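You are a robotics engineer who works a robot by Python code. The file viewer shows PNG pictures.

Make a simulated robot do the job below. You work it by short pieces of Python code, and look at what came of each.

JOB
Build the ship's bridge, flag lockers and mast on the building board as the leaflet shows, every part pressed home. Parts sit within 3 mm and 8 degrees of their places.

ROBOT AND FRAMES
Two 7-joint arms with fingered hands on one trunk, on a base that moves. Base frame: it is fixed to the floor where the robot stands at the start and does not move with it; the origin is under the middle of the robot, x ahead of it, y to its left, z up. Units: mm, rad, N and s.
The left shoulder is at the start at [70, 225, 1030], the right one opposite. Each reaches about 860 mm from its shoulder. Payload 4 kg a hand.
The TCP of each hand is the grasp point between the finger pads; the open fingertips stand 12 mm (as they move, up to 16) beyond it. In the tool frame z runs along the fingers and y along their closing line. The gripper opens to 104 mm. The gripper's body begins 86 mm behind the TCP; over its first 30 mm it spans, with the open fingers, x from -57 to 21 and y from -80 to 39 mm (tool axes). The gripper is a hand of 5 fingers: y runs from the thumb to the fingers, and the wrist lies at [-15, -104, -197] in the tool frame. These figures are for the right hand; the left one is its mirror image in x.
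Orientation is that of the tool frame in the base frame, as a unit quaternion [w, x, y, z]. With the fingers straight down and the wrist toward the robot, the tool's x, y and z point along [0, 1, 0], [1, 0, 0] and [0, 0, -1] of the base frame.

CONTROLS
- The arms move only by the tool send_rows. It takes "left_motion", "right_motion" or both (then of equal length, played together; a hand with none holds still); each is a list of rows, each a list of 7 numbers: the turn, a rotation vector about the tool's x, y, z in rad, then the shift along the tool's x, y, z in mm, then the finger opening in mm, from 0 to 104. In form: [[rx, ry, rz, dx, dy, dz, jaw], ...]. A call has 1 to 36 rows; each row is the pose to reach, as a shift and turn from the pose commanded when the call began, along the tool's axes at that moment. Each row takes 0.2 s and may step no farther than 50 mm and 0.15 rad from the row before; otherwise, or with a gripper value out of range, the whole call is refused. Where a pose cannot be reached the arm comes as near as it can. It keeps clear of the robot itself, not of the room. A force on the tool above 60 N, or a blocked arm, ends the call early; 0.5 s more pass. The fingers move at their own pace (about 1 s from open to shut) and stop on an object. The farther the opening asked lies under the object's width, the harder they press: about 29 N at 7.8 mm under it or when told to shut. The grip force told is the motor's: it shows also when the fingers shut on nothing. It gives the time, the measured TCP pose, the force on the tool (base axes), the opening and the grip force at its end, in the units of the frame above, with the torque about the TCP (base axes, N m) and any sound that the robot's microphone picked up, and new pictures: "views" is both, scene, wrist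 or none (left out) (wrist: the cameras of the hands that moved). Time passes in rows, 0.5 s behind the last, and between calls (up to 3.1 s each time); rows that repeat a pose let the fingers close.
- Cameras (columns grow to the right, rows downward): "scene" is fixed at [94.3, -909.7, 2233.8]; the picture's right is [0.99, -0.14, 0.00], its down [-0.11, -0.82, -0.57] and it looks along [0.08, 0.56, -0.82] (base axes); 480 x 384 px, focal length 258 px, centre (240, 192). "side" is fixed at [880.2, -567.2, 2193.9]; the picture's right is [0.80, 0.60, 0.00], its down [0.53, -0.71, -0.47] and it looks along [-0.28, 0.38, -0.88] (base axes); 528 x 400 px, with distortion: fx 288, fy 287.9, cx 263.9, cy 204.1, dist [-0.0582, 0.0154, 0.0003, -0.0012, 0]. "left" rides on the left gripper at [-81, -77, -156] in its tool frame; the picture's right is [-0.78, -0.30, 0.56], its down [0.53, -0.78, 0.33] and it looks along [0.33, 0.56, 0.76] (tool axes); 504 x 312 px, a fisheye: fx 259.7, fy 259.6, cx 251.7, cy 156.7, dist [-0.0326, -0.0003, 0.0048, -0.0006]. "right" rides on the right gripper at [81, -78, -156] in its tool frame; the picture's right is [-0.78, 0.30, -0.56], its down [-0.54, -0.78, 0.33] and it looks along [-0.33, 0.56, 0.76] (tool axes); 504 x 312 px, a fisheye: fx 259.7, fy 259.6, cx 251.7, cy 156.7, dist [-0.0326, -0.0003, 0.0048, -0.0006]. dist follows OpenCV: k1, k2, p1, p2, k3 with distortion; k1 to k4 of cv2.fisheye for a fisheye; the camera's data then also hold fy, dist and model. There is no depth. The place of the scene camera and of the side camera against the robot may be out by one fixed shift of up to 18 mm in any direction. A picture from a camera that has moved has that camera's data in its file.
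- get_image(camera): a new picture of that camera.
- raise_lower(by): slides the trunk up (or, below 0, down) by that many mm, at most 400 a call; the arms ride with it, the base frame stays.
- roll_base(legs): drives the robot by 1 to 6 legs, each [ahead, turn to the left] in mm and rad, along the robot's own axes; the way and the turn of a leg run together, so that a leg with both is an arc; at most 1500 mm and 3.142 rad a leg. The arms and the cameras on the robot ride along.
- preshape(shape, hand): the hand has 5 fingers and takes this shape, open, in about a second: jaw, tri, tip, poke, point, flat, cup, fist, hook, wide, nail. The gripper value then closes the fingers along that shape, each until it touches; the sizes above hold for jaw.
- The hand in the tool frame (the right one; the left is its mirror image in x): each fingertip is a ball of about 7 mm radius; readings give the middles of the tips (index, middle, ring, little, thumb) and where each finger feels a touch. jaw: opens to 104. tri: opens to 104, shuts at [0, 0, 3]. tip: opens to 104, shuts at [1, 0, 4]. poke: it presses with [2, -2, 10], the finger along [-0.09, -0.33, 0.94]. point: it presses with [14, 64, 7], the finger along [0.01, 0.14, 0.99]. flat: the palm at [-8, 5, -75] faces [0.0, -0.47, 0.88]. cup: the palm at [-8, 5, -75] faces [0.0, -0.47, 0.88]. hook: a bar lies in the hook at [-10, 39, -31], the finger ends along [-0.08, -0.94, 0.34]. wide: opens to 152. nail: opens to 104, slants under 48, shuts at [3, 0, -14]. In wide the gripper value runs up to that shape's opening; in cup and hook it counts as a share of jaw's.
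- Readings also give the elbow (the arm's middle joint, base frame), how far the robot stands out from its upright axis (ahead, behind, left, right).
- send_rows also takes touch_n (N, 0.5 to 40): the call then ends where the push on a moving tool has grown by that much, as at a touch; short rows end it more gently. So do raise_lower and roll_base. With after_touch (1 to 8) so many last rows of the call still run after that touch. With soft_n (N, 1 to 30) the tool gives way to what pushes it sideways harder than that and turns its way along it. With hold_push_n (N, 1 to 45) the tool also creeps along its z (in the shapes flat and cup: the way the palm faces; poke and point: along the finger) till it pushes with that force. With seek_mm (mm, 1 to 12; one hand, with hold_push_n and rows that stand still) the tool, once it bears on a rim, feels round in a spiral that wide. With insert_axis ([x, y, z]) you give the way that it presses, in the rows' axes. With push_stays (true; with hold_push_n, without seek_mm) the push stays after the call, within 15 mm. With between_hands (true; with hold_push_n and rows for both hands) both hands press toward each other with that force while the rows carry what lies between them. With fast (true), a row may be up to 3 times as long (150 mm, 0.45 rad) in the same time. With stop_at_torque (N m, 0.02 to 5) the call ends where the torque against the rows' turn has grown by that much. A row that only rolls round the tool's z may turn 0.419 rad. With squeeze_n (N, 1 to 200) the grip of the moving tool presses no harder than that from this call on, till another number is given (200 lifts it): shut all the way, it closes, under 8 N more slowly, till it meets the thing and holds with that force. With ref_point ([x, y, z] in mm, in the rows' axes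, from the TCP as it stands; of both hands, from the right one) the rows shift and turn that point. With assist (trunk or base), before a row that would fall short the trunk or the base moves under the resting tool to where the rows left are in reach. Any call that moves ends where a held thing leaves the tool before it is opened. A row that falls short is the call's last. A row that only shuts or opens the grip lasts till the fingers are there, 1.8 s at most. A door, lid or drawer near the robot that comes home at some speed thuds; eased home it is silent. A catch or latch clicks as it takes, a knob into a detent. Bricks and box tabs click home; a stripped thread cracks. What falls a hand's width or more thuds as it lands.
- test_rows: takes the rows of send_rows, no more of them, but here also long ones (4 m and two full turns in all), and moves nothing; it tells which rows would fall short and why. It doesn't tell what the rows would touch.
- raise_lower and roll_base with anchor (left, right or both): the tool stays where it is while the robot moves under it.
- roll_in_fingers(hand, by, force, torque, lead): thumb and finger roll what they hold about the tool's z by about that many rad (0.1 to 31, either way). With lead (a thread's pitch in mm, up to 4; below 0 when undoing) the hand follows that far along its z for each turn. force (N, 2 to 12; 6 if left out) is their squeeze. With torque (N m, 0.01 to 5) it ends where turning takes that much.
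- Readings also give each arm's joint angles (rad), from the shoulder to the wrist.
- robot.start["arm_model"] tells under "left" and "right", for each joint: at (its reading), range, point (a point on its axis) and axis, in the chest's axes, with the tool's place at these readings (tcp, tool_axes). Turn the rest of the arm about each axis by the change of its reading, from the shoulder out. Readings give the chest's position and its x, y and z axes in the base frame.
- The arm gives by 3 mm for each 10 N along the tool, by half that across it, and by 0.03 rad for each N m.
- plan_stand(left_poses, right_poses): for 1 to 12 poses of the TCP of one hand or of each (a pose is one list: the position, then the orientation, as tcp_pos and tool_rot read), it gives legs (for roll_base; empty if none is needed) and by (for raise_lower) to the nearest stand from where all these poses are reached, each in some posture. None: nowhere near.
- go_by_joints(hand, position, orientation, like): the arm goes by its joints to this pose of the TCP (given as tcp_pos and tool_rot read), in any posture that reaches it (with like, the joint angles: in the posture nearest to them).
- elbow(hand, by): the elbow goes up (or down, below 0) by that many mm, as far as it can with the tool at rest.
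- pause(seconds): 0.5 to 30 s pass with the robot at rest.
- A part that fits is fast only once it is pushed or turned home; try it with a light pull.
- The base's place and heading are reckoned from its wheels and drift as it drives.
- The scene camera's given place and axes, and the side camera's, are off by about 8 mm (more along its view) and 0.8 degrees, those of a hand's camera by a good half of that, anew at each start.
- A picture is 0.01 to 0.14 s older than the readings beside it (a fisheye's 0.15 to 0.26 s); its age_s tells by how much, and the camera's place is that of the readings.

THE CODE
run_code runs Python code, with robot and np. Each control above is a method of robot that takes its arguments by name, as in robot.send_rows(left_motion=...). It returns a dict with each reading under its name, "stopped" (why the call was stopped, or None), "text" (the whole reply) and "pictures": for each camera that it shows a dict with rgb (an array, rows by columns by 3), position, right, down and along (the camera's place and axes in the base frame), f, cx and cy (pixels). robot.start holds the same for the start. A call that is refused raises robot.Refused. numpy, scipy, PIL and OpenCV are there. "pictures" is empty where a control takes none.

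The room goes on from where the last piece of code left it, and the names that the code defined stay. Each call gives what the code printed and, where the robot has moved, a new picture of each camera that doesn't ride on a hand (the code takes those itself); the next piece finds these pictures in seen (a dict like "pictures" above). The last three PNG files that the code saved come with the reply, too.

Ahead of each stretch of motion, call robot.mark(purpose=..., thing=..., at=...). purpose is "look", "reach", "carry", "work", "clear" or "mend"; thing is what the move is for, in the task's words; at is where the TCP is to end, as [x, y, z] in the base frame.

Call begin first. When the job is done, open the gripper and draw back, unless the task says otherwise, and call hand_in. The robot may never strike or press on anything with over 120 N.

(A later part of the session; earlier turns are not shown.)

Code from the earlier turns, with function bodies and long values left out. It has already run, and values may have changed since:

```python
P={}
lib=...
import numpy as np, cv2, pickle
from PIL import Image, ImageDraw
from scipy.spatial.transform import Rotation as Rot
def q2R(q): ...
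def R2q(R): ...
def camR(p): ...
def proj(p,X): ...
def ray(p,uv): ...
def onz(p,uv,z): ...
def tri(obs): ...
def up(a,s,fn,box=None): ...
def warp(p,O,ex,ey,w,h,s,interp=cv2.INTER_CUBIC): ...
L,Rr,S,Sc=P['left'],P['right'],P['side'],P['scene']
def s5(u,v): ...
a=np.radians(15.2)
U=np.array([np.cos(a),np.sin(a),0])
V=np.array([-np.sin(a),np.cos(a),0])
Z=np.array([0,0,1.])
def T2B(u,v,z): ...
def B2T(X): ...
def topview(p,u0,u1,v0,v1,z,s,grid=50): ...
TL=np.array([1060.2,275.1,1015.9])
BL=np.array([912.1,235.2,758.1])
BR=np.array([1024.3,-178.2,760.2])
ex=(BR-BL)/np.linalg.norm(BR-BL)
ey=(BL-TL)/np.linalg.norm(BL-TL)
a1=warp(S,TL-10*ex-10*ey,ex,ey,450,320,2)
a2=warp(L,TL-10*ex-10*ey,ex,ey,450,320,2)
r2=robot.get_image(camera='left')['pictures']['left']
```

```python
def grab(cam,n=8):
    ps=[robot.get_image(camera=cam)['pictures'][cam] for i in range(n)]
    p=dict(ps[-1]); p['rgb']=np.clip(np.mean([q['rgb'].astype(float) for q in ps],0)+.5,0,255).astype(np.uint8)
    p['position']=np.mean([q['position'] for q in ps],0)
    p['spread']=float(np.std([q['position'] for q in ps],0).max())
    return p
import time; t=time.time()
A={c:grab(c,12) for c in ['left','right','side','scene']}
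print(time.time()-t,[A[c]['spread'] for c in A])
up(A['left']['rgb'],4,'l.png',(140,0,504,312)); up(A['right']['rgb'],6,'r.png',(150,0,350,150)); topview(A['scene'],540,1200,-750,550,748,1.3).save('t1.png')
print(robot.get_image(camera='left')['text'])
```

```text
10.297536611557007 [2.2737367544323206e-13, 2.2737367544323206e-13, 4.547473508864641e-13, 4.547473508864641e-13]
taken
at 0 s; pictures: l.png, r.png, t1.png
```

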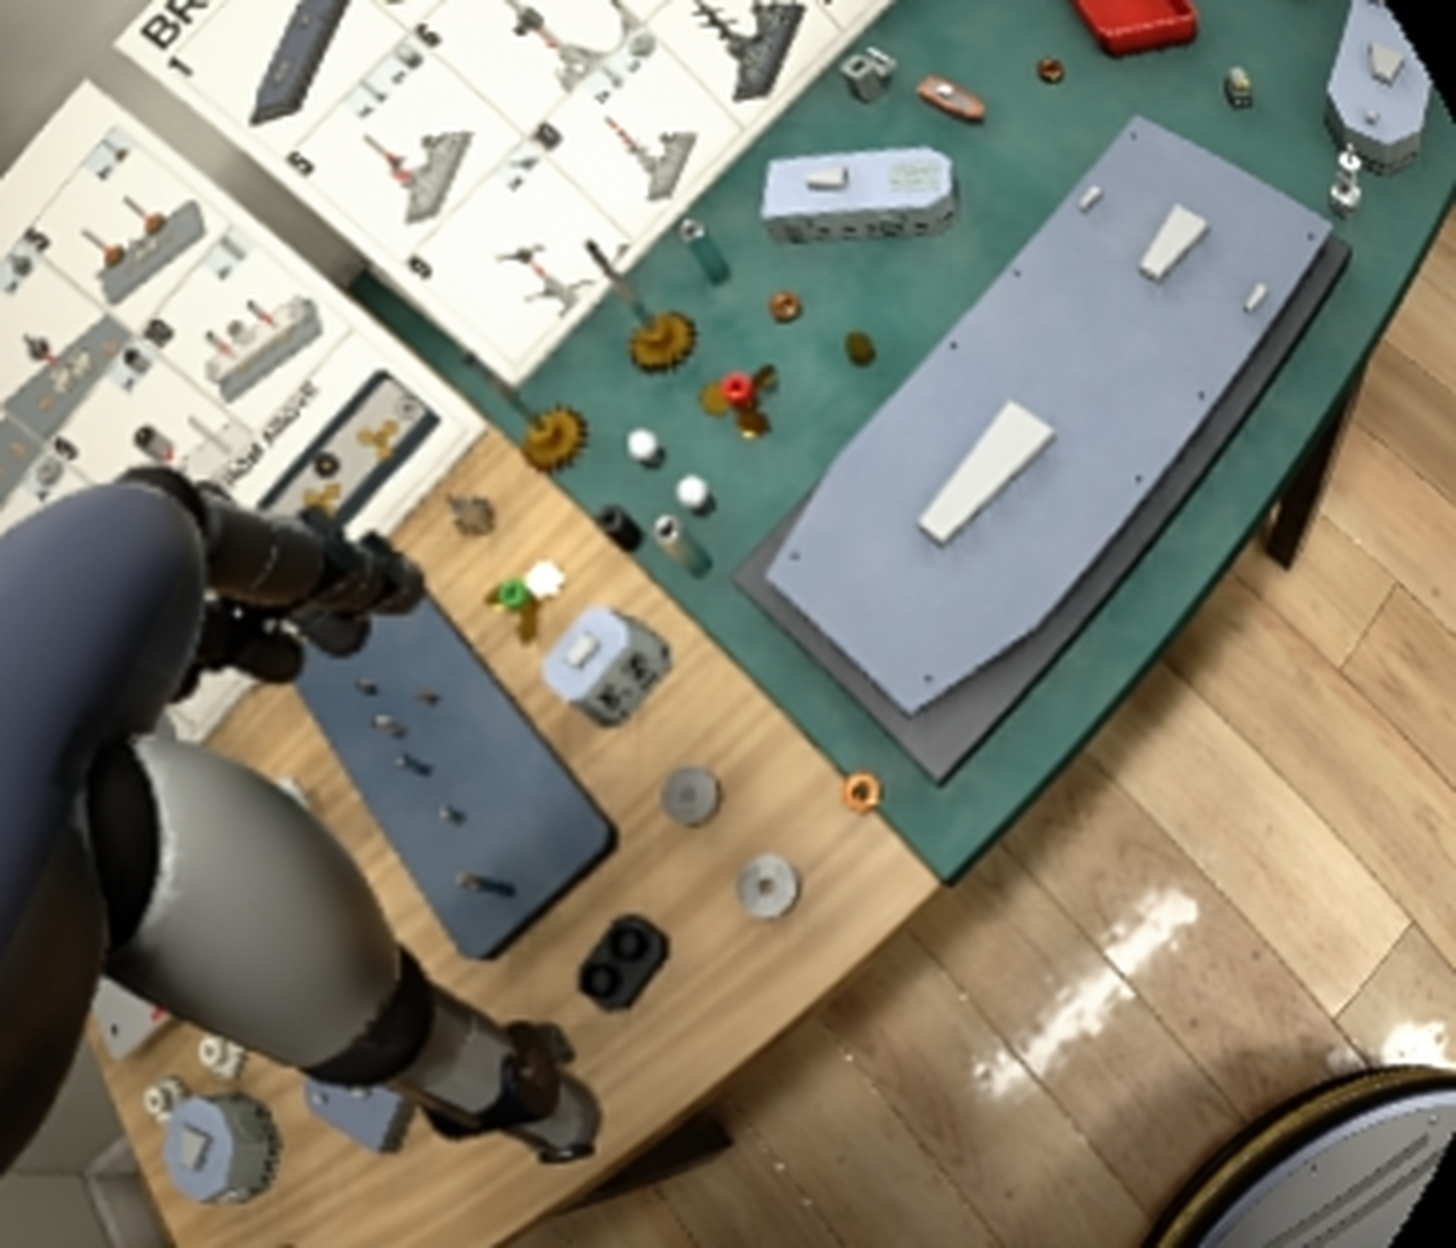

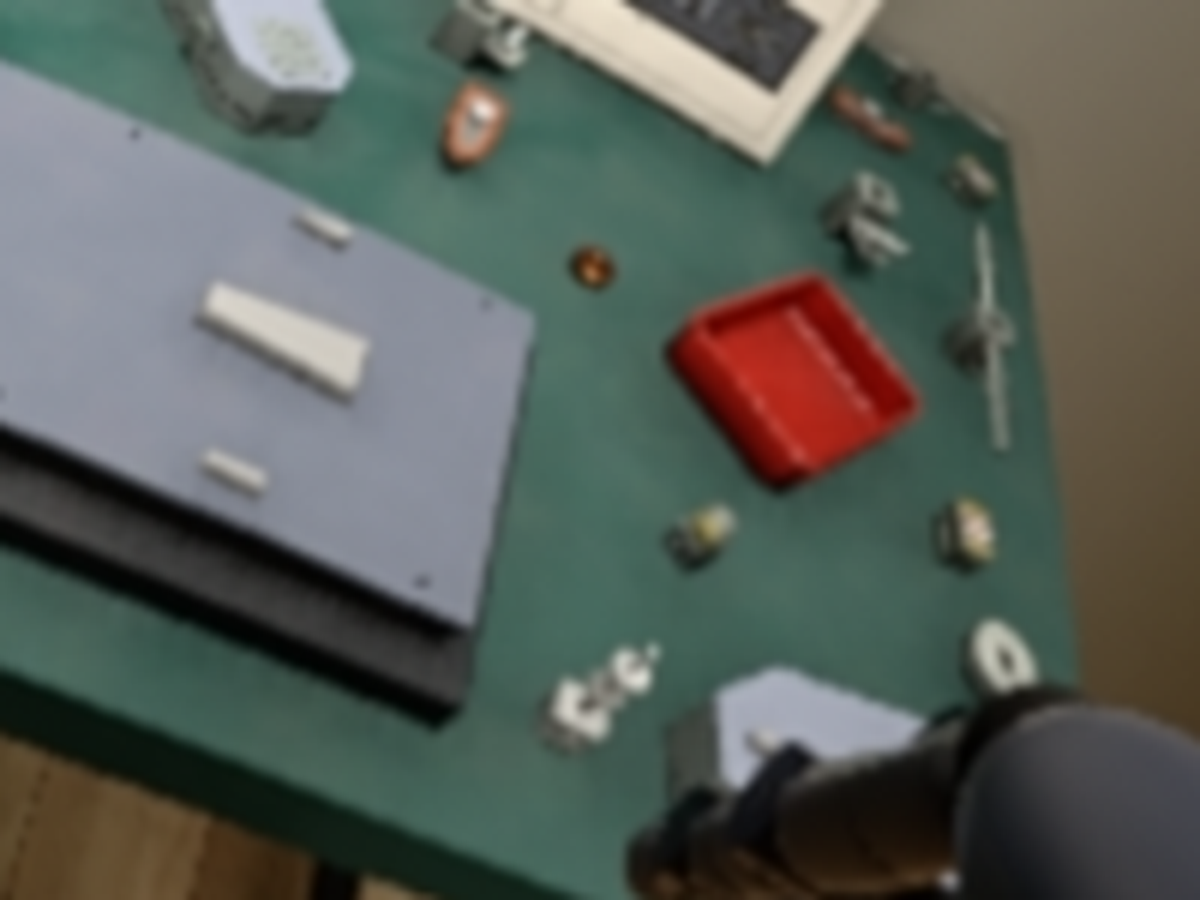

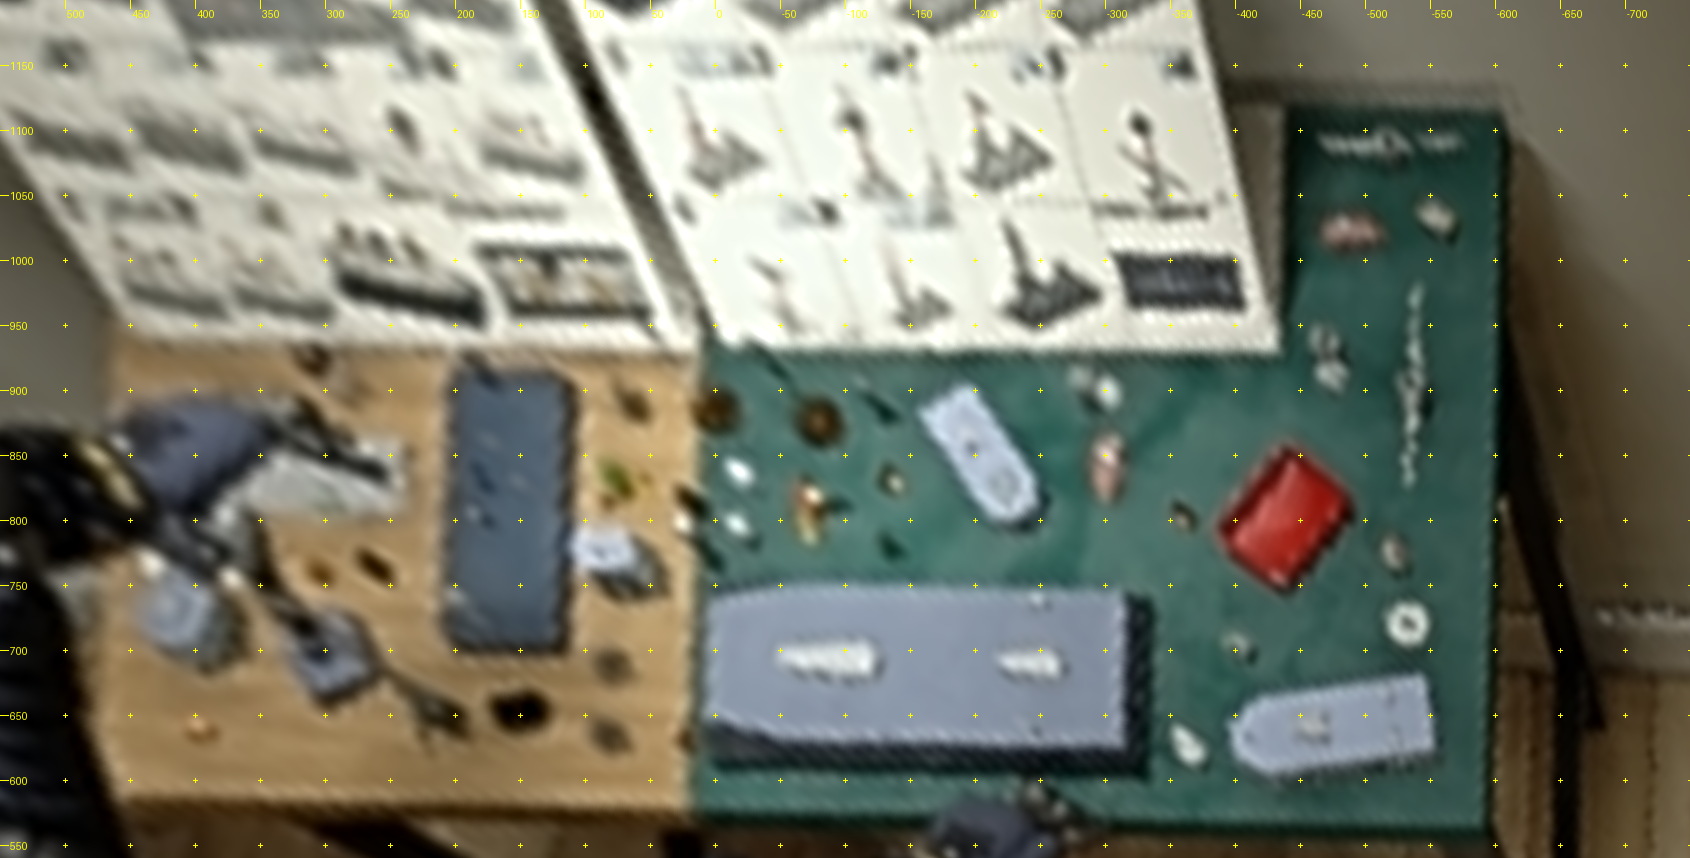

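```python
lib2 = r'''
from scipy.optimize import least_squares
AM=robot.start['arm_model']
def fk(hand,q):
    m=AM[hand]; R=np.eye(3); t=np.zeros(3); pts=[]
    for i in range(7):
        ax=np.array(m['axis'][i]); p=np.array(m['point'][i]); pts.append(R@p+t)
        Ri=Rot.from_rotvec(ax/np.linalg.norm(ax)*(q[i]-m['at'][i])).as_matrix()
        t=R@(p-Ri@p)+t; R=R@Ri
    return R@np.array(m['tcp'])+t, R@np.array(m['tool_axes']).T, pts
def ik(hand,p,R,q0=None,wmid=2.0):
    m=AM[hand]; rg=np.array(m['range']); q0=np.clip(np.array(m['at'] if q0 is None else q0),rg[:,0]+1e-3,rg[:,1]-1e-3)
    mid=rg.mean(1); half=(rg[:,1]-rg[:,0])/2
    def f(q):
        P_,R_,_=fk(hand,q)
        return np.r_[P_-p,300*Rot.from_matrix(R_@R.T).as_rotvec(),wmid*((q-mid)/half)**3]
    s=least_squares(f,q0,bounds=(rg[:,0],rg[:,1]),max_nfev=60)
    return s.x,np.linalg.norm(s.fun[:3]),np.linalg.norm(s.fun[3:6])/300
RD=np.array([[0,1,0],[1,0,0],[0,0,-1.]]).T
def Rz(d): return Rot.from_euler('z',d,degrees=True).as_matrix()
def Ry(d): return Rot.from_euler('y',d,degrees=True).as_matrix()
def Rx(d): return Rot.from_euler('x',d,degrees=True).as_matrix()
'''
open('lib2.py','w').write(lib2); exec(lib2)
np.set_printoptions(precision=2,suppress=True,linewidth=160)
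def chk(hand,u,v,z,yaw,bu,bv,cz,pitch=0):
    q,e,er=ik(hand,np.array([u-bu,v-bv,z-cz]),Rz(yaw)@Ry(-pitch)@RD)
    return q,round(e,1),round(er,3),fk(hand,q)[2][3]+[bu,bv,cz]
for bu in [230,330]:
  for cz in [1130,1230]:
    print('bu',bu,'cz',cz)
    for nm,h,u,v,z,yaw in [('fwd','right',640,-490,765,8),('place','right',685,-130,790,0),('aft','right',850,-215,765,55),('yard','right',1100,-530,750,0),('lock','right',1045,-562,750,30),('bridge','left',720,405,765,0),('plL','left',685,-110,820,0),('funnel','left',685,-270,820,0),('top','right',685,-130,1050,0)]:
        print(nm,*chk(h,u,v,z,yaw,bu,-170,cz))
```

```text
bu 230 cz 1130
fwd [ 0.26  1.43 -0.83  2.23  0.53 -0.79  1.  ] 0.0 0.0 [ 328.94 -719.53 1073.86]
place [ 1.27  0.23 -1.74  1.91  0.58 -1.57  1.77] 0.0 0.0 [ 610.29 -451.03 1031.16]
aft [ 1.    0.41 -1.14  1.28  1.18 -0.95 -0.25] 0.0 0.0 [ 565.44 -509.99  970.28]
yard [ 1.23  0.21 -0.23  0.13  0.46 -0.6  -0.27] 74.2 0.121 [ 611.06 -460.16 1039.55]
lock [ 1.25  0.37 -1.06  0.13  1.71 -0.8  -1.06] 60.7 0.122 [ 601.22 -497.55 1040.87]
bridge [-0.05  1.17  0.    1.42  1.3  -0.83 -0.19] 0.0 0.0 [ 313.46  359.36 1001.82]
plL [ 1.31  0.56 -1.69  2.16  0.59 -1.53  1.67] 0.0 0.0 [ 578.99  213.71 1051.71]
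funnel [ 1.41  0.04 -1.77  1.78  0.73 -1.56  1.84] 0.0 0.0 [ 625.13   47.53 1071.88]
top [ 2.12  0.23 -1.72  1.95  1.42 -1.45  1.73] 0.0 0.0 [ 579.39 -451.53 1297.33]
bu 230 cz 1230
fwd [ 0.15  1.22 -0.89  2.    0.29 -0.67  1.03] 0.0 0.0 [ 331.32 -700.11 1106.63]
place [ 0.56  0.19 -1.24  1.72 -0.02 -1.52  1.24] 0.0 0.0 [ 480.18 -437.28  956.23]
aft [ 0.86  0.3  -1.1   1.04  1.16 -0.8  -0.46] 0.0 0.0 [ 548.42 -475.81 1027.65]
yard [ 1.09  0.2  -0.16  0.13  0.43 -0.45 -0.3 ] 105.3 0.141 [ 596.72 -456.27 1098.14]
lock [ 1.09  0.33 -0.56  0.13  1.32 -0.68 -1.16] 88.5 0.155 [ 587.56 -490.84 1098.43]
bridge [ 0.06  0.96 -0.08  1.19  1.24 -0.74 -0.4 ] 0.0 0.0 [ 330.64  323.95 1040.37]
plL [ 0.52  0.46 -1.11  1.99  0.08 -1.52  1.16] 0.0 0.0 [458.1  186.82 971.56]
funnel [ 0.87  0.06 -1.52  1.63  0.23 -1.58  1.52] 0.0 0.0 [ 553.96   54.5  1018.72]
top [ 1.88  0.21 -1.8   2.01  1.14 -1.46  1.87] 0.0 0.0 [ 612.62 -443.88 1325.44]
bu 330 cz 1130
fwd [ 0.19  1.69 -1.09  2.46  0.02 -0.7   1.5 ] 0.0 0.0 [ 404.74 -724.83 1152.91]
place [ 0.24  0.02 -1.06  2.15 -0.37 -1.9   0.9 ] 0.1 0.0 [ 486.51 -383.02  811.25]
aft [ 0.88  0.59 -1.17  1.74  0.97 -0.99  0.06] 0.0 0.0 [ 623.62 -563.13  954.12]
yard [ 1.19  0.3  -0.66  0.22  0.89 -0.73 -0.25] 0.3 0.001 [ 701.1  -481.69 1025.06]
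lock [ 1.07  0.47 -0.46  0.4   1.15 -1.02 -0.97] 0.0 0.0 [ 670.   -535.99 1001.86]
bridge [ 0.67  1.74 -1.38  1.69  1.84 -0.23 -0.24] 0.0 0.0 [ 379.86  383.5  1161.3 ]
plL [ 1.18  0.52 -1.72  2.43  0.47 -1.81  1.84] 0.1 0.0 [ 672.84  201.62 1015.06]
funnel [ 1.48 -0.08 -1.89  2.01  0.82 -1.69  2.17] 0.0 0.0 [ 725.26    8.51 1095.45]
top [ 2.27  0.17 -1.67  2.19  1.57 -1.47  2.01] 0.0 0.0 [ 652.09 -432.5  1340.51]
bu 330 cz 1230
fwd [-0.01  1.42 -1.05  2.2  -0.2  -0.68  1.53] 0.0 0.0 [ 409.32 -718.53 1162.52]
place [ 0.07  0.08 -1.02  1.95 -0.45 -1.56  0.96] 0.0 0.0 [ 432.55 -404.16  901.2 ]
aft [ 0.66  0.49 -1.09  1.52  0.88 -0.85 -0.13] 0.0 0.0 [ 591.42 -534.21  999.38]
yard [ 1.06  0.25 -0.56  0.13  0.88 -0.51 -0.35] 29.0 0.043 [ 689.74 -467.01 1088.38]
lock [ 1.03  0.36 -0.23  0.13  1.08 -0.82 -1.25] 21.9 0.043 [ 676.36 -507.74 1088.2 ]
bridge [-0.35  1.47 -0.45  1.47  1.92 -0.13 -0.44] 0.0 0.0 [ 402.87  382.54 1185.54]
plL [ 0.03  0.34 -0.88  2.23 -0.28 -1.59  0.9 ] 0.0 0.0 [420.63 150.66 914.35]
funnel [ 0.35 -0.01 -1.26  1.85 -0.29 -1.76  1.19] 0.1 0.0 [517.17  33.77 921.79]
top [ 2.03  0.08 -1.81  2.26  1.27 -1.49  2.21] 0.0 0.0 [ 697.63 -403.54 1373.48]
at 0 s; pictures: none, as the robot has not moved
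```

```python
def arc(x,y,h,s,t):
    if abs(t)<1e-9: return x+s*np.cos(h),y+s*np.sin(h),h
    r=s/t; return x+r*(np.sin(h+t)-np.sin(h)), y-r*(np.cos(h+t)-np.cos(h)), h+t
tg=T2B(270,-160,0)
def f(p):
    x,y,h=arc(1.3,0.6,0.004,p[0],p[1]); x,y,h=arc(x,y,h,p[2],p[3])
    return [x-tg[0],y-tg[1],(h-np.radians(15.2))*300,(p[0]-p[2])*0.1]
s=least_squares(f,[160,-0.6,160,0.9]).x; print(s)
def brief(r,hands=('left','right')):
    print('t',r['time'],'stopped',r['stopped'])
    for h in hands:
        print(h,'T',B2T(r[h+'_tcp_pos']),'F',r[h+'_contact_force'],'M',r[h+'_moment'],'gap',r[h+'_finger_gap'],'grip',r[h+'_grip_force'],'q',r[h+'_joint angles'])
    ex_=[k for k in r if k not in robot.start and k!='pictures']
    for k in ex_: print('  ',k,':',r[k])
robot.mark(purpose='reach',thing='building board',at=[float(x) for x in T2B(780,-350,1050)])
r=robot.raise_lower(by=150); brief(r)
r=robot.roll_base(legs=[[float(s[0]),float(s[1])],[float(s[2]),float(s[3])]]); print(r['text'])
LAST=r
```

```text
[161.23  -0.68 161.23   0.94]
t 2.4 stopped None
left T [ 614.74   67.27 1166.5 ] F [0.6, -0.7, -0.2] M [-0.02, 0.0, 0.02] gap 103.8 grip 0.0 q [1.307, 0.569, -0.539, 1.752, 0.848, -2.009, 0.616]
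right T [ 445.13 -317.1  1049.6 ] F [0.2, 0.6, 0.7] M [0.02, -0.01, -0.01] gap 103.6 grip 0.1 q [0.958, 0.623, -0.559, 2.133, 0.756, -1.965, 0.819]
time: 7.2
left_tcp_pos: [793.6, 283.5, 1167.9]
left_tool_rot: [0.0, 0.612, 0.791, 0.0]
left_contact_force: [0.7, 0.0, 0.2]
left_moment: [0.0, 0.01, 0.01]
left_finger_gap: 103.8
left_grip_force: 0.1
left_shape: jaw
left_fingertips: [[-6.0, 58.0, 3.0], [10.9, 58.7, 3.8], [28.2, 59.7, 0.7], [42.8, 56.2, -19.1], [-0.1, -58.8, 2.7]]
left_joint angles: [1.307, 0.567, -0.539, 1.752, 0.85, -2.011, 0.616]
left_elbow: [534.8, 389.9, 1125.8]
right_tcp_pos: [839.1, -134.4, 1049.5]
right_tool_rot: [0.0, 0.611, 0.792, 0.0]
right_contact_force: [0.2, 0.0, -0.2]
right_moment: [-0.01, 0.0, 0.0]
right_finger_gap: 103.6
right_grip_force: 0.1
right_shape: jaw
right_fingertips: [[6.0, 58.2, 2.8], [-10.8, 58.9, 3.7], [-27.8, 58.7, 0.4], [-42.9, 57.3, -18.9], [-0.1, -59.0, 1.8]]
right_joint angles: [0.96, 0.621, -0.559, 2.131, 0.756, -1.965, 0.819]
right_elbow: [691.4, -399.8, 1037.0]
trunk travel left (down, up): [-676.0, 264.0]
robot x, y, heading: [296.0, -79.1, 0.256]
stands out: [650.0, 270.0, 473.0, 486.0]
chest position: [296.7, -80.7, 1181.5]
chest axes: [[0.9677, 0.2522, 0.0001], [-0.2522, 0.9677, 0.0003], [0.0, -0.0003, 1.0]]
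at 7 s; pictures: scene, side
```

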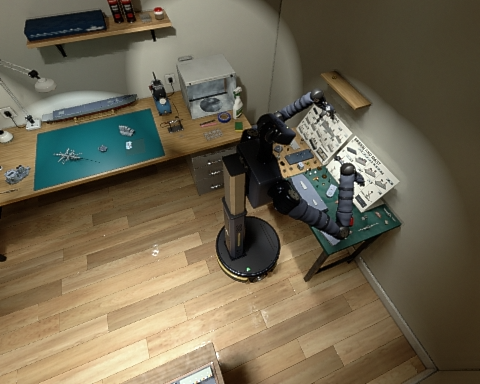

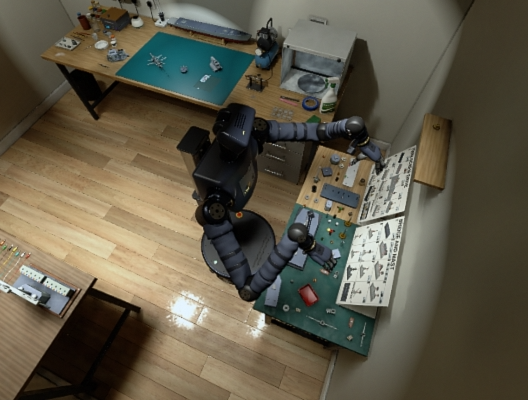

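```python
B={c:grab(c,8) for c in ['left','right']}
up(B['left']['rgb'],3,'l.png'); up(B['right']['rgb'],3,'r.png')
def leaf(p,s=3,box=(-10,-10,450,320)): return warp(p,TL+box[0]*ex+box[1]*ey,ex,ey,box[2],box[3],s)
Image.fromarray(leaf(B['left'])).save('t3.png')
```

```text
at 7 s; pictures: l.png, r.png, t3.png
```

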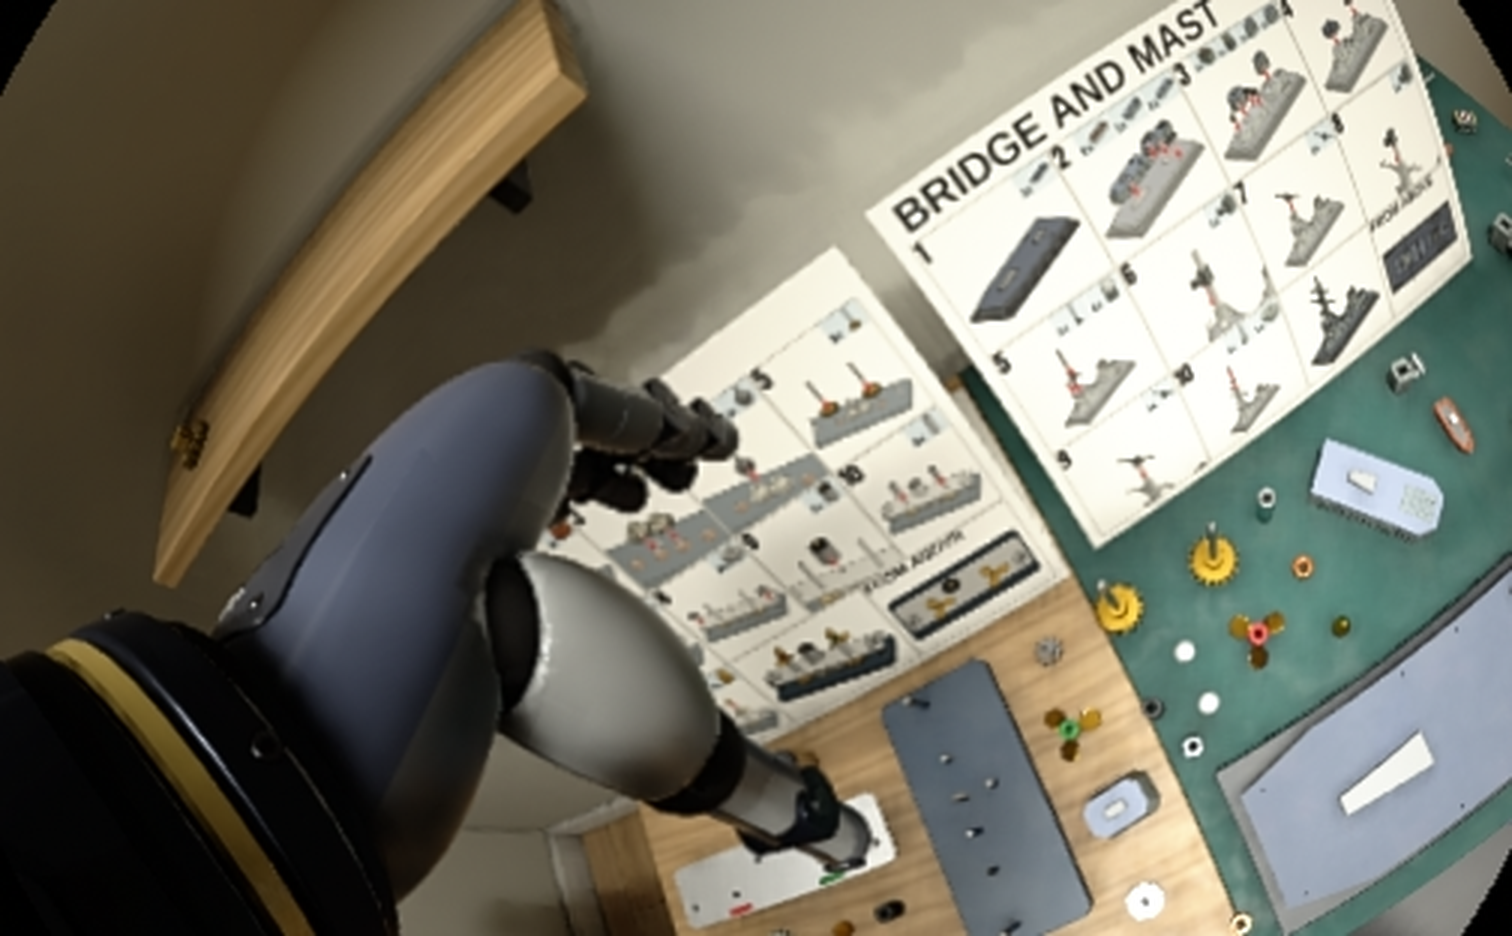

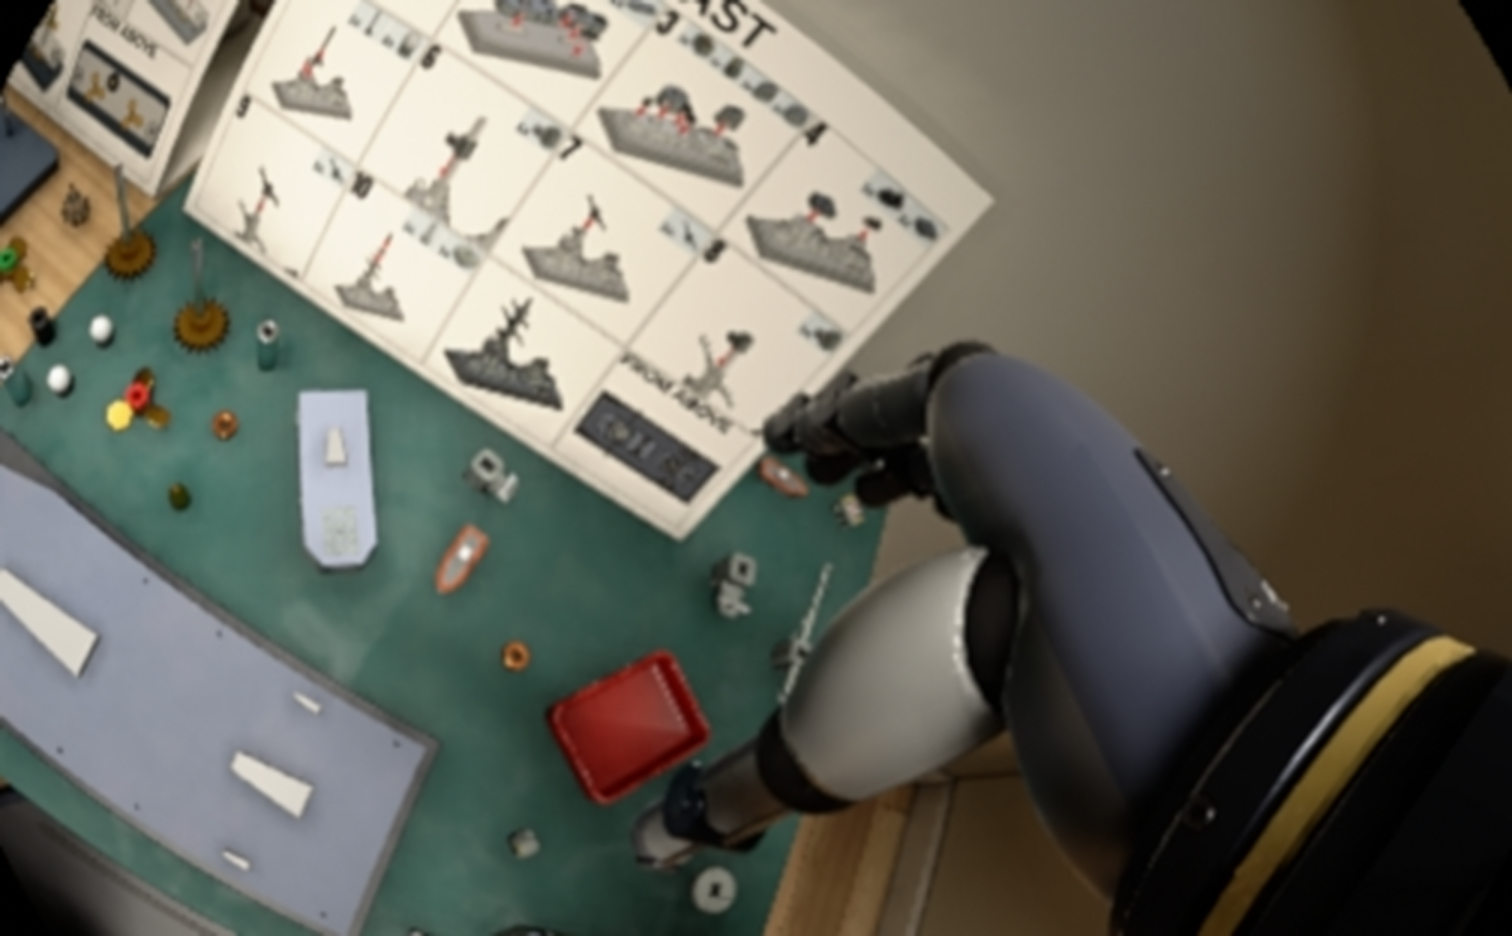

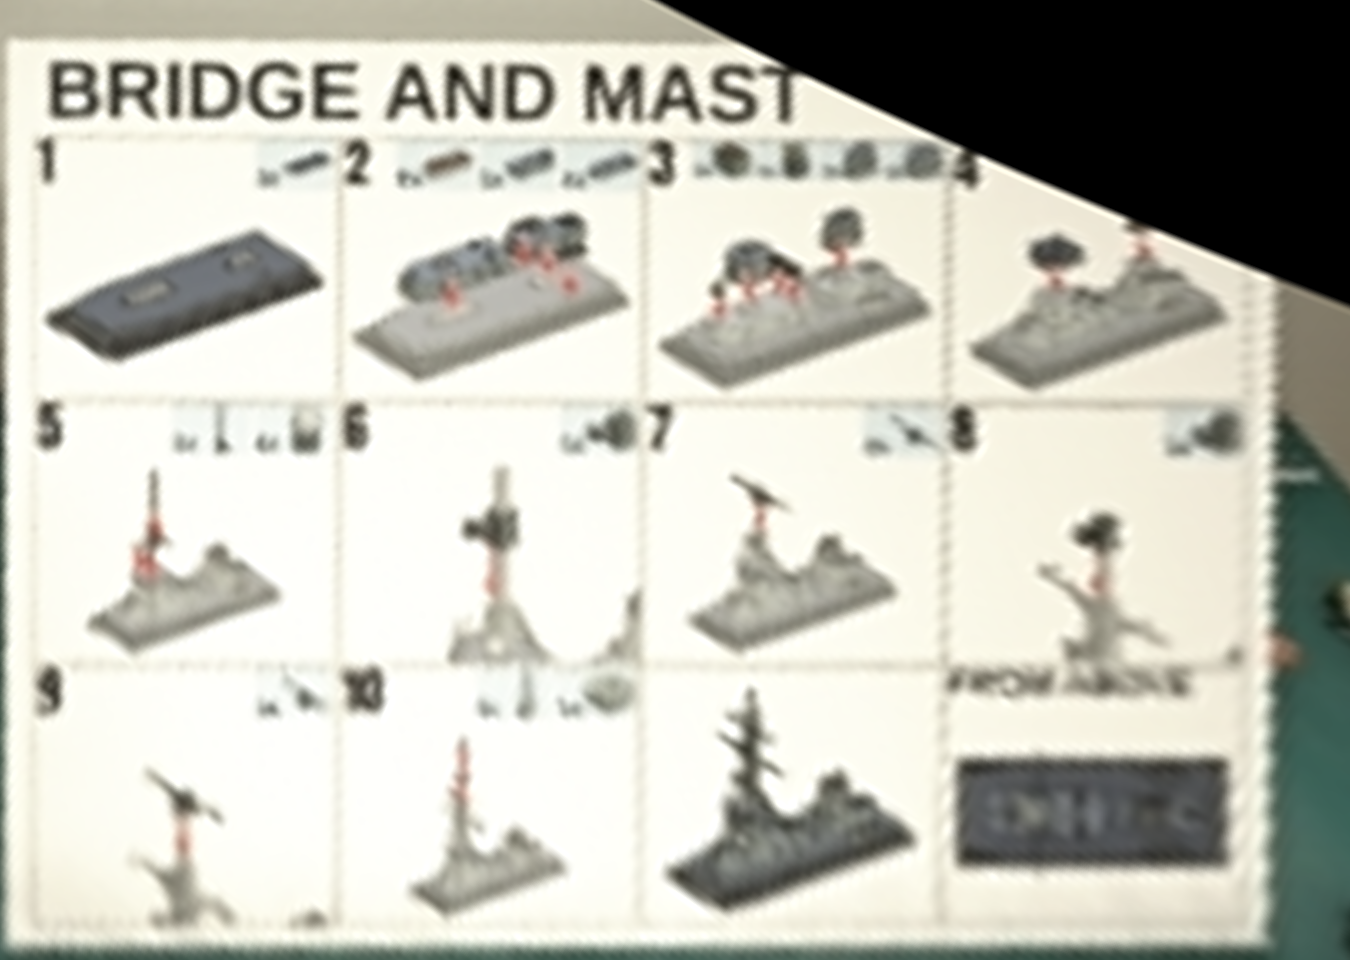

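```python
lib3 = r'''
TB=np.array([U,V,Z]).T
def toT(p):
    p=dict(p)
    for k in ['position','right','down','along']: p[k]=TB.T@np.asarray(p[k],float)
    return p
def pose(h,r=None):
    r=r or LAST
    return TB.T@np.array(r[h+'_tcp_pos']), TB.T@q2R(r[h+'_tool_rot'])
def chest(r=None):
    r=r or LAST
    return TB.T@np.array(r['chest position']), TB.T@np.array(r['chest axes']).T
def ikT(h,p,R,q0=None,dch=(0,0,0)):
    c,C=chest(); c=c+np.array(dch)
    q,e,er=ik(h,C.T@(np.asarray(p)-c),C.T@R,LAST[h+'_joint angles'] if q0 is None else q0)
    return q,round(e,1),round(er,3),C@fk(h,q)[2][3]+c
def top(p,u0,u1,v0,v1,z,s,grid=10,lab=None):
    im=Image.fromarray(warp(p,[u1,v1,z],[0,-1,0],[-1,0,0],v1-v0,u1-u0,s)); d=ImageDraw.Draw(im)
    if grid:
        for v in np.arange(np.ceil(v0/grid)*grid,v1,grid):
            x=(v1-v)*s; d.line([x,0,x,8],fill='yellow'); d.text((x+2,8),'%d'%v,fill='yellow')
            for u in np.arange(np.ceil(u0/grid)*grid,u1,grid):
                y=(u1-u)*s; d.line([x-1,y,x+1,y],fill='yellow'); d.line([x,y-1,x,y+1],fill='yellow')
        for u in np.arange(np.ceil(u0/grid)*grid,u1,grid):
            y=(u1-u)*s; d.line([0,y,8,y],fill='yellow'); d.text((10,y-5),'%d'%u,fill='yellow')
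    return im
def hcat(ims,fn=None):
    ims=[Image.fromarray(i) if isinstance(i,np.ndarray) else i for i in ims]
    o=Image.new('RGB',(sum(i.width+4 for i in ims),max(i.height for i in ims))); x=0
    for i in ims: o.paste(i,(x,0)); x+=i.width+4
    if fn: o.save(fn)
    return o
def vcat(ims,fn=None):
    ims=[Image.fromarray(i) if isinstance(i,np.ndarray) else i for i in ims]
    o=Image.new('RGB',(max(i.width for i in ims),sum(i.height+4 for i in ims))); y=0
    for i in ims: o.paste(i,(0,y)); y+=i.height+4
    if fn: o.save(fn)
    return o
def path(p0,R0,g0,wps,vmax=42,wmax=0.13,blend=35,nmin=2):
    """wps: list of (p,R,gap); corners are rounded; eased in and out"""
    Ps=[np.array(p0,float)]+[np.array(w[0],float) for w in wps]; Rs=[R0]+[w[1] for w in wps]; Gs=[g0]+[w[2] for w in wps]
    DP=[];DR=[];DG=[]
    for i in range(len(wps)):
        rv=Rot.from_matrix(Rs[i+1]@Rs[i].T).as_rotvec()
        n=max(int(max(np.linalg.norm(Ps[i+1]-Ps[i])/vmax,np.linalg.norm(rv)/wmax)*40),4)
        for t in np.arange(n)/n:
            DP.append(Ps[i]+t*(Ps[i+1]-Ps[i])); DR.append(Rot.from_rotvec(t*rv).as_matrix()@Rs[i]); DG.append(Gs[i]+t*(Gs[i+1]-Gs[i]))
    DP.append(Ps[-1]);DR.append(Rs[-1]);DG.append(Gs[-1])
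    DP=np.array(DP);DR=np.array(DR);DG=np.array(DG); N=len(DP)
    k=int(blend/vmax*40/2)
    def sm(A,i):
        kk=min(k,i,N-1-i); return A[i-kk:i+kk+1].mean(0)
    def at(s):
        i=int(round(s*(N-1))); u_,_,vt=np.linalg.svd(sm(DR,i))
        return sm(DP,i),u_@vt,float(sm(DG,i))
    return at,(N-1)/40
def ease(n):
    w=np.ones(n)
    if n>=3: w[0]=0.55; w[-1]=0.45
    if n>=6: w[1]=0.9; w[-2]=0.8
    return np.cumsum(w)/w.sum()
def torows(p0,R0,poses):
    return [[float(x) for x in np.r_[Rot.from_matrix(R0.T@R).as_rotvec(),R0.T@(np.asarray(p)-p0),g]] for p,R,g in poses]
GAP={'left':104.,'right':104.}
def plan(vmax=42,wmax=0.13,blend=35,hold=0,**hs):
    fs={}; L_=0
    for h,w in hs.items():
        p0,R0=pose(h); fs[h]=path(p0,R0,GAP[h],w,vmax,wmax,blend); L_=max(L_,fs[h][1])
    n=max(1,int(np.ceil(L_)))
    while n<60 and L_*np.diff(np.r_[0,ease(n)]).max()>1.03: n+=1
    out={}
    for h in hs:
        p0,R0=pose(h); ps=[fs[h][0](s) for s in ease(n)]; ps+= [ps[-1]]*hold
        out[h+'_motion']=torows(p0,R0,ps)
    return out
LOG=[]
def send(rows,quiet=False,**kw):
    global LAST
    r=robot.send_rows(**rows,**kw); LAST=r; LOG.append(r['text'])
    for k in rows: GAP[k.split('_')[0]]=rows[k][-1][6]
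    if not quiet: brief(r,[k.split('_')[0] for k in rows])
    return r
def go(vmax=42,wmax=0.13,blend=35,hold=0,kw={},test=True,**hs):
    rows=plan(vmax,wmax,blend,hold,**hs)
    return send(rows,**kw)
def mark(purpose,thing,p): robot.mark(purpose=purpose,thing=thing,at=[round(float(x),1) for x in TB@np.asarray(p,float)])
def brief(r,hands=('left','right')):
    print('t',r['time'],'stopped',r['stopped'])
    for h in hands:
        p,R=pose(h,r); e=Rot.from_matrix(R@RD.T).as_euler('ZYX',degrees=True)
        print(h,'T',p,'ypr',e,'F',TB.T@np.array(r[h+'_contact_force']),'M',TB.T@np.array(r[h+'_moment']),'gap',r[h+'_finger_gap'],'grip',r[h+'_grip_force'],'q',r[h+'_joint angles'])
    for k in r:
        if k not in robot.start and k!='pictures': print('  ',k,':',r[k])
PICS={}
def shot(h,name,n=6):
    p=toT(grab(h,n)); p['hand']=h
    if h in('left','right'): p['tcp'],p['R']=pose(h); p['tips']=np.array(LAST[h+'_fingertips']); p['gap']=LAST[h+'_finger_gap']; p['raw']={k:p[k].copy() for k in ['position','right','down','along']}
    PICS[name]=p; pickle.dump(PICS,open('pics.pkl','wb')); return p
'''
open('lib3.py','w').write(lib3); exec(lib3)
for h in ['left','right']:
    p=shot(h,h[0]+'1'); print(h,p['R'].T@(p['position']-p['tcp']),'\n',camR(p)@p['R'])
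for h in ['left','right']:
    p=toT(A[h]); p['hand']=h; p['tcp'],p['R']=pose(h,robot.start); p['raw']={k:p[k].copy() for k in ['position','right','down','along']}; PICS[h[0]+'0']=p
    print(h,p['R'].T@(p['position']-p['tcp']),'\n',camR(p)@p['R'])
ST=toT(A['side']); SC=toT(A['scene'])
CAM={h:(PICS[h[0]+'1']['R'].T@(PICS[h[0]+'1']['position']-PICS[h[0]+'1']['tcp']), camR(PICS[h[0]+'1'])@PICS[h[0]+'1']['R']) for h in ['left','right']}
def vcam(h,p,R):
    c=dict(PICS[h[0]+'1']); c['position']=p+R@CAM[h][0]; M=CAM[h][1]@R.T; c['right'],c['down'],c['along']=M; return c
# leaflet from the two new views
l1,r1=PICS['l1'],PICS['r1']
print(tri([(l1,(1096/3,548/3)),(r1,(184/3,210/3))]),tri([(l1,(1471/3,260/3)),(r1,(681/3,540/3))]))
TLt=B2T(TL); ext=TB.T@ex; eyt=TB.T@ey; nl=np.cross(eyt,ext); print(nl)
poly=np.array([(0,660),(100,615),(220,620),(330,470),(460,365),(560,350),(740,420),(740,460),(640,510),(550,540),(650,600),(720,710),(830,770),(870,860),(830,875),(660,800),(500,720),(480,800),(400,900),(400,936),(0,936)])/3
m=np.zeros((312,504),np.uint8); m[1:-1,1:-1]=1; cv2.fillPoly(m,[poly.astype(np.int32)],0)
for c in [[(0,0),(40,0),(0,55)],[(504,0),(470,0),(504,55)],[(504,312),(470,312),(504,260)]]: cv2.fillPoly(m,[np.array(c)],0)
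mp=np.pad(m,400); from scipy import ndimage as ndi
SD=ndi.distance_transform_edt(mp)-ndi.distance_transform_edt(1-mp)
def sdist(uv,h='left'):
    x=uv[:,0] if h=='left' else 504-uv[:,0]
    return ndi.map_coordinates(SD,[uv[:,1]+400,x+400],order=1,mode='nearest')
HP=np.array([[x,y,z] for x in(-24,58) for y in(-68,74) for z in(11,-60,-129)]+[[-81,-77,-156],[-100,-90,-150]],float)
from scipy.optimize import minimize
def lookpose(x0,x1,y0,y1,init=None):
    G=np.array([TLt+x*ext+y*eyt for x in np.linspace(x0,x1,5) for y in np.linspace(y0,y1,5)])
    def mk(x): return x[:3]*100,Rot.from_rotvec(x[3:]).as_matrix()@RD
    def res(c):
        a=proj(c,G); J1=proj(c,G+ext)-a; J2=proj(c,G+eyt)-a
        return np.sqrt(np.abs(J1[:,0]*J2[:,1]-J1[:,1]*J2[:,0]))
    def f(x):
        p,R=mk(x); c=vcam('left',p,R); H=p+HP@R.T
        cl=((H-TLt)@nl).min()
        return -np.log(res(c)).mean()+1e-3*(np.clip(6-sdist(proj(c,G)),0,None)**2).sum()+3e-3*max(0,30-cl)**2+3e-3*max(0,865-H[:,2].min())**2+0.25*(x[3:]**2).sum()
    cen=G.mean(0); p=cen+nl*90+[0,80,0]
    s=minimize(f,np.r_[p/100,0,-0.3,0],method='Nelder-Mead',options=dict(maxiter=4000,maxfev=4000,adaptive=True))
    s=minimize(f,s.x,method='BFGS')
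    p,R=mk(s.x); c=vcam('left',p,R); H=p+HP@R.T
    print('pose',p,Rot.from_matrix(R@RD.T).as_euler('ZYX',degrees=True),'res',res(c).min(),res(c).mean(),'mask',sdist(proj(c,G)).min(),'clear',((H-TLt)@nl).min(),H[:,2].min(),ikT('left',p,R))
    return p,R
LP=[lookpose(10,210,125,295),lookpose(105,310,35,125),lookpose(210,410,35,200),lookpose(205,410,150,295)]
```

```text
left [ -82.64  -76.09 -155.1 ] 
 [[-0.78 -0.3   0.56]
 [ 0.53 -0.78  0.33]
 [ 0.33  0.55  0.76]]
right [  81.64  -77.1  -158.3 ] 
 [[-0.78  0.3  -0.56]
 [-0.53 -0.78  0.33]
 [-0.33  0.55  0.76]]
left [ -82.28  -77.08 -155.93] 
 [[-0.78 -0.3   0.56]
 [ 0.53 -0.78  0.33]
 [ 0.33  0.55  0.76]]
right [  81.98  -79.22 -157.6 ] 
 [[-0.78  0.3  -0.56]
 [-0.53 -0.78  0.33]
 [-0.33  0.56  0.76]]
(array([942.53,  -4.87, 746.24]), [array([-0. , -0.4]), array([-0.3,  0.3])]) (array([ 948.44, -440.34,  734.05]), [array([-0.2, -1.4]), array([-1.4,  0.8])])
[-0.86  0.    0.51]
pose [918.64 -27.74 896.92] [ 19.76 -17.61   2.62] res 0.7253792454828015 0.9783488611270574 mask 5.647278155839899 clear 29.631221019425656 864.8205351155339 (array([ 0.97,  0.42, -1.15,  1.62,  0.09, -1.56,  1.31]), np.float64(0.0), np.float64(0.0), array([ 598.89,  182.5 , 1014.72]))
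pose [ 959.73 -131.77  964.93] [ 27.43 -16.95   1.6 ] res 0.8534238488099143 1.1003786924685643 mask 5.007908857163503 clear 29.46311237610006 933.9461491183285 (array([ 1.49,  0.09, -1.63,  1.21,  0.57, -1.57,  1.65]), np.float64(0.0), np.float64(0.0), array([ 666.51,   75.07, 1152.37]))
pose [ 953.48 -231.63  943.2 ] [ 29.81 -21.55  -5.42] res 0.79683128257722 1.0481846658373946 mask 5.525649271568398 clear 29.514351011484536 902.9451262265568 (array([ 1.32, -0.17, -1.48,  0.98,  0.26, -1.57,  1.71]), np.float64(0.0), np.float64(0.0), array([ 648.18,  -10.68, 1102.01]))
pose [ 913.29 -224.17  895.51] [ 15.29 -14.76   7.07] res 0.7280332016606789 0.9657193163322938 mask 5.654221003865019 clear 29.664968709572985 864.7682418077779 (array([ 1.29, -0.1 , -1.56,  1.11,  0.39, -1.56,  1.52]), np.float64(0.0), np.float64(0.0), array([ 650.15,   11.85, 1091.22]))
at 7 s; pictures: none, as the robot has not moved
```

```python
pR=np.array([665,-575,930.]); print(ikT('right',pR,RD))
rows=plan(left=[(LP[0][0]+[-25,15,70],LP[0][1],104),(LP[0][0],LP[0][1],104)],right=[(pR,RD,104)])
print(len(rows['left_motion'])); t=robot.test_rows(**rows); print(t['text'])
```

```text
(array([-0.42,  1.01,  0.56,  2.25,  1.  , -1.32,  0.32]), np.float64(0.0), np.float64(0.0), array([ 277.98, -666.61, 1023.44]))
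9
every row is in reach
left fingertips at the last pose, as now bent (base frame): [[944.0, 242.0, 911.0], [935.0, 256.0, 911.0], [925.0, 270.0, 916.0], [909.0, 276.0, 934.0], [849.0, 182.0, 877.0]]
right fingertips at the last pose, as now bent (base frame): [[847.0, -360.0, 928.0], [852.0, -376.0, 927.0], [856.0, -392.0, 931.0], [858.0, -407.0, 950.0], [735.0, -396.0, 929.0]]
at 7 s; pictures: scene, side
```

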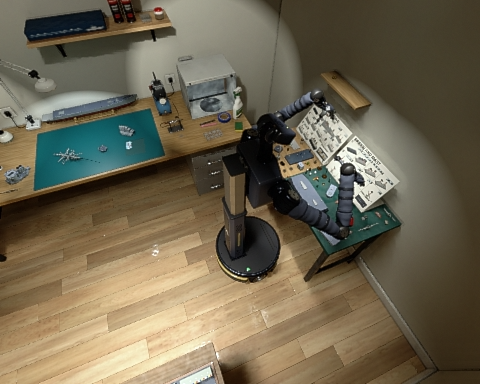

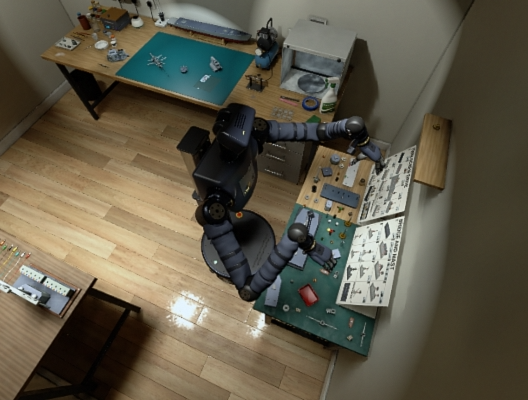

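```python
mark('look','leaflet',LP[0][0])
r=send(rows)
l2=shot('left','l2',10); r2=shot('right','r2',8)
def leaf(p,s=3,box=(-10,-10,450,320)): return warp(p,TLt+box[0]*ext+box[1]*eyt,ext,eyt,box[2],box[3],s,cv2.INTER_LANCZOS4)
up(l2['rgb'],3,'l.png'); up(r2['rgb'],3,'r.png'); Image.fromarray(leaf(l2,5,(0,30,320,270))).save('t3.png')
for p in [l2,r2]: print(p['R'].T@(p['position']-p['tcp']))
```

```text
t 9.5 stopped None
left T [919.94 -30.67 896.3 ] ypr [ 19.87 -17.57   2.92] F [ 0.2   0.36 -0.2 ] M [-0.01  0.02  0.03] gap 103.8 grip 0.0 q [0.972, 0.4, -1.136, 1.607, 0.079, -1.567, 1.302]
right T [ 665.55 -573.36  932.8 ] ypr [-0.09 -0.25  0.05] F [ 0.54 -1.08 -0.2 ] M [ 0.02 -0.03  0.02] gap 103.6 grip 0.0 q [-0.4, 1.014, 0.559, 2.248, 1.007, -1.333, 0.321]
   left joints allow a turn about the tool's z of : [3.142, -1.571]
   right joints allow a turn about the tool's z of : [1.222, -3.491]
[ -81.24  -77.6  -156.36]
[  82.78  -77.88 -155.97]
at 9 s; pictures: scene, side, l.png, r.png, t3.png
```

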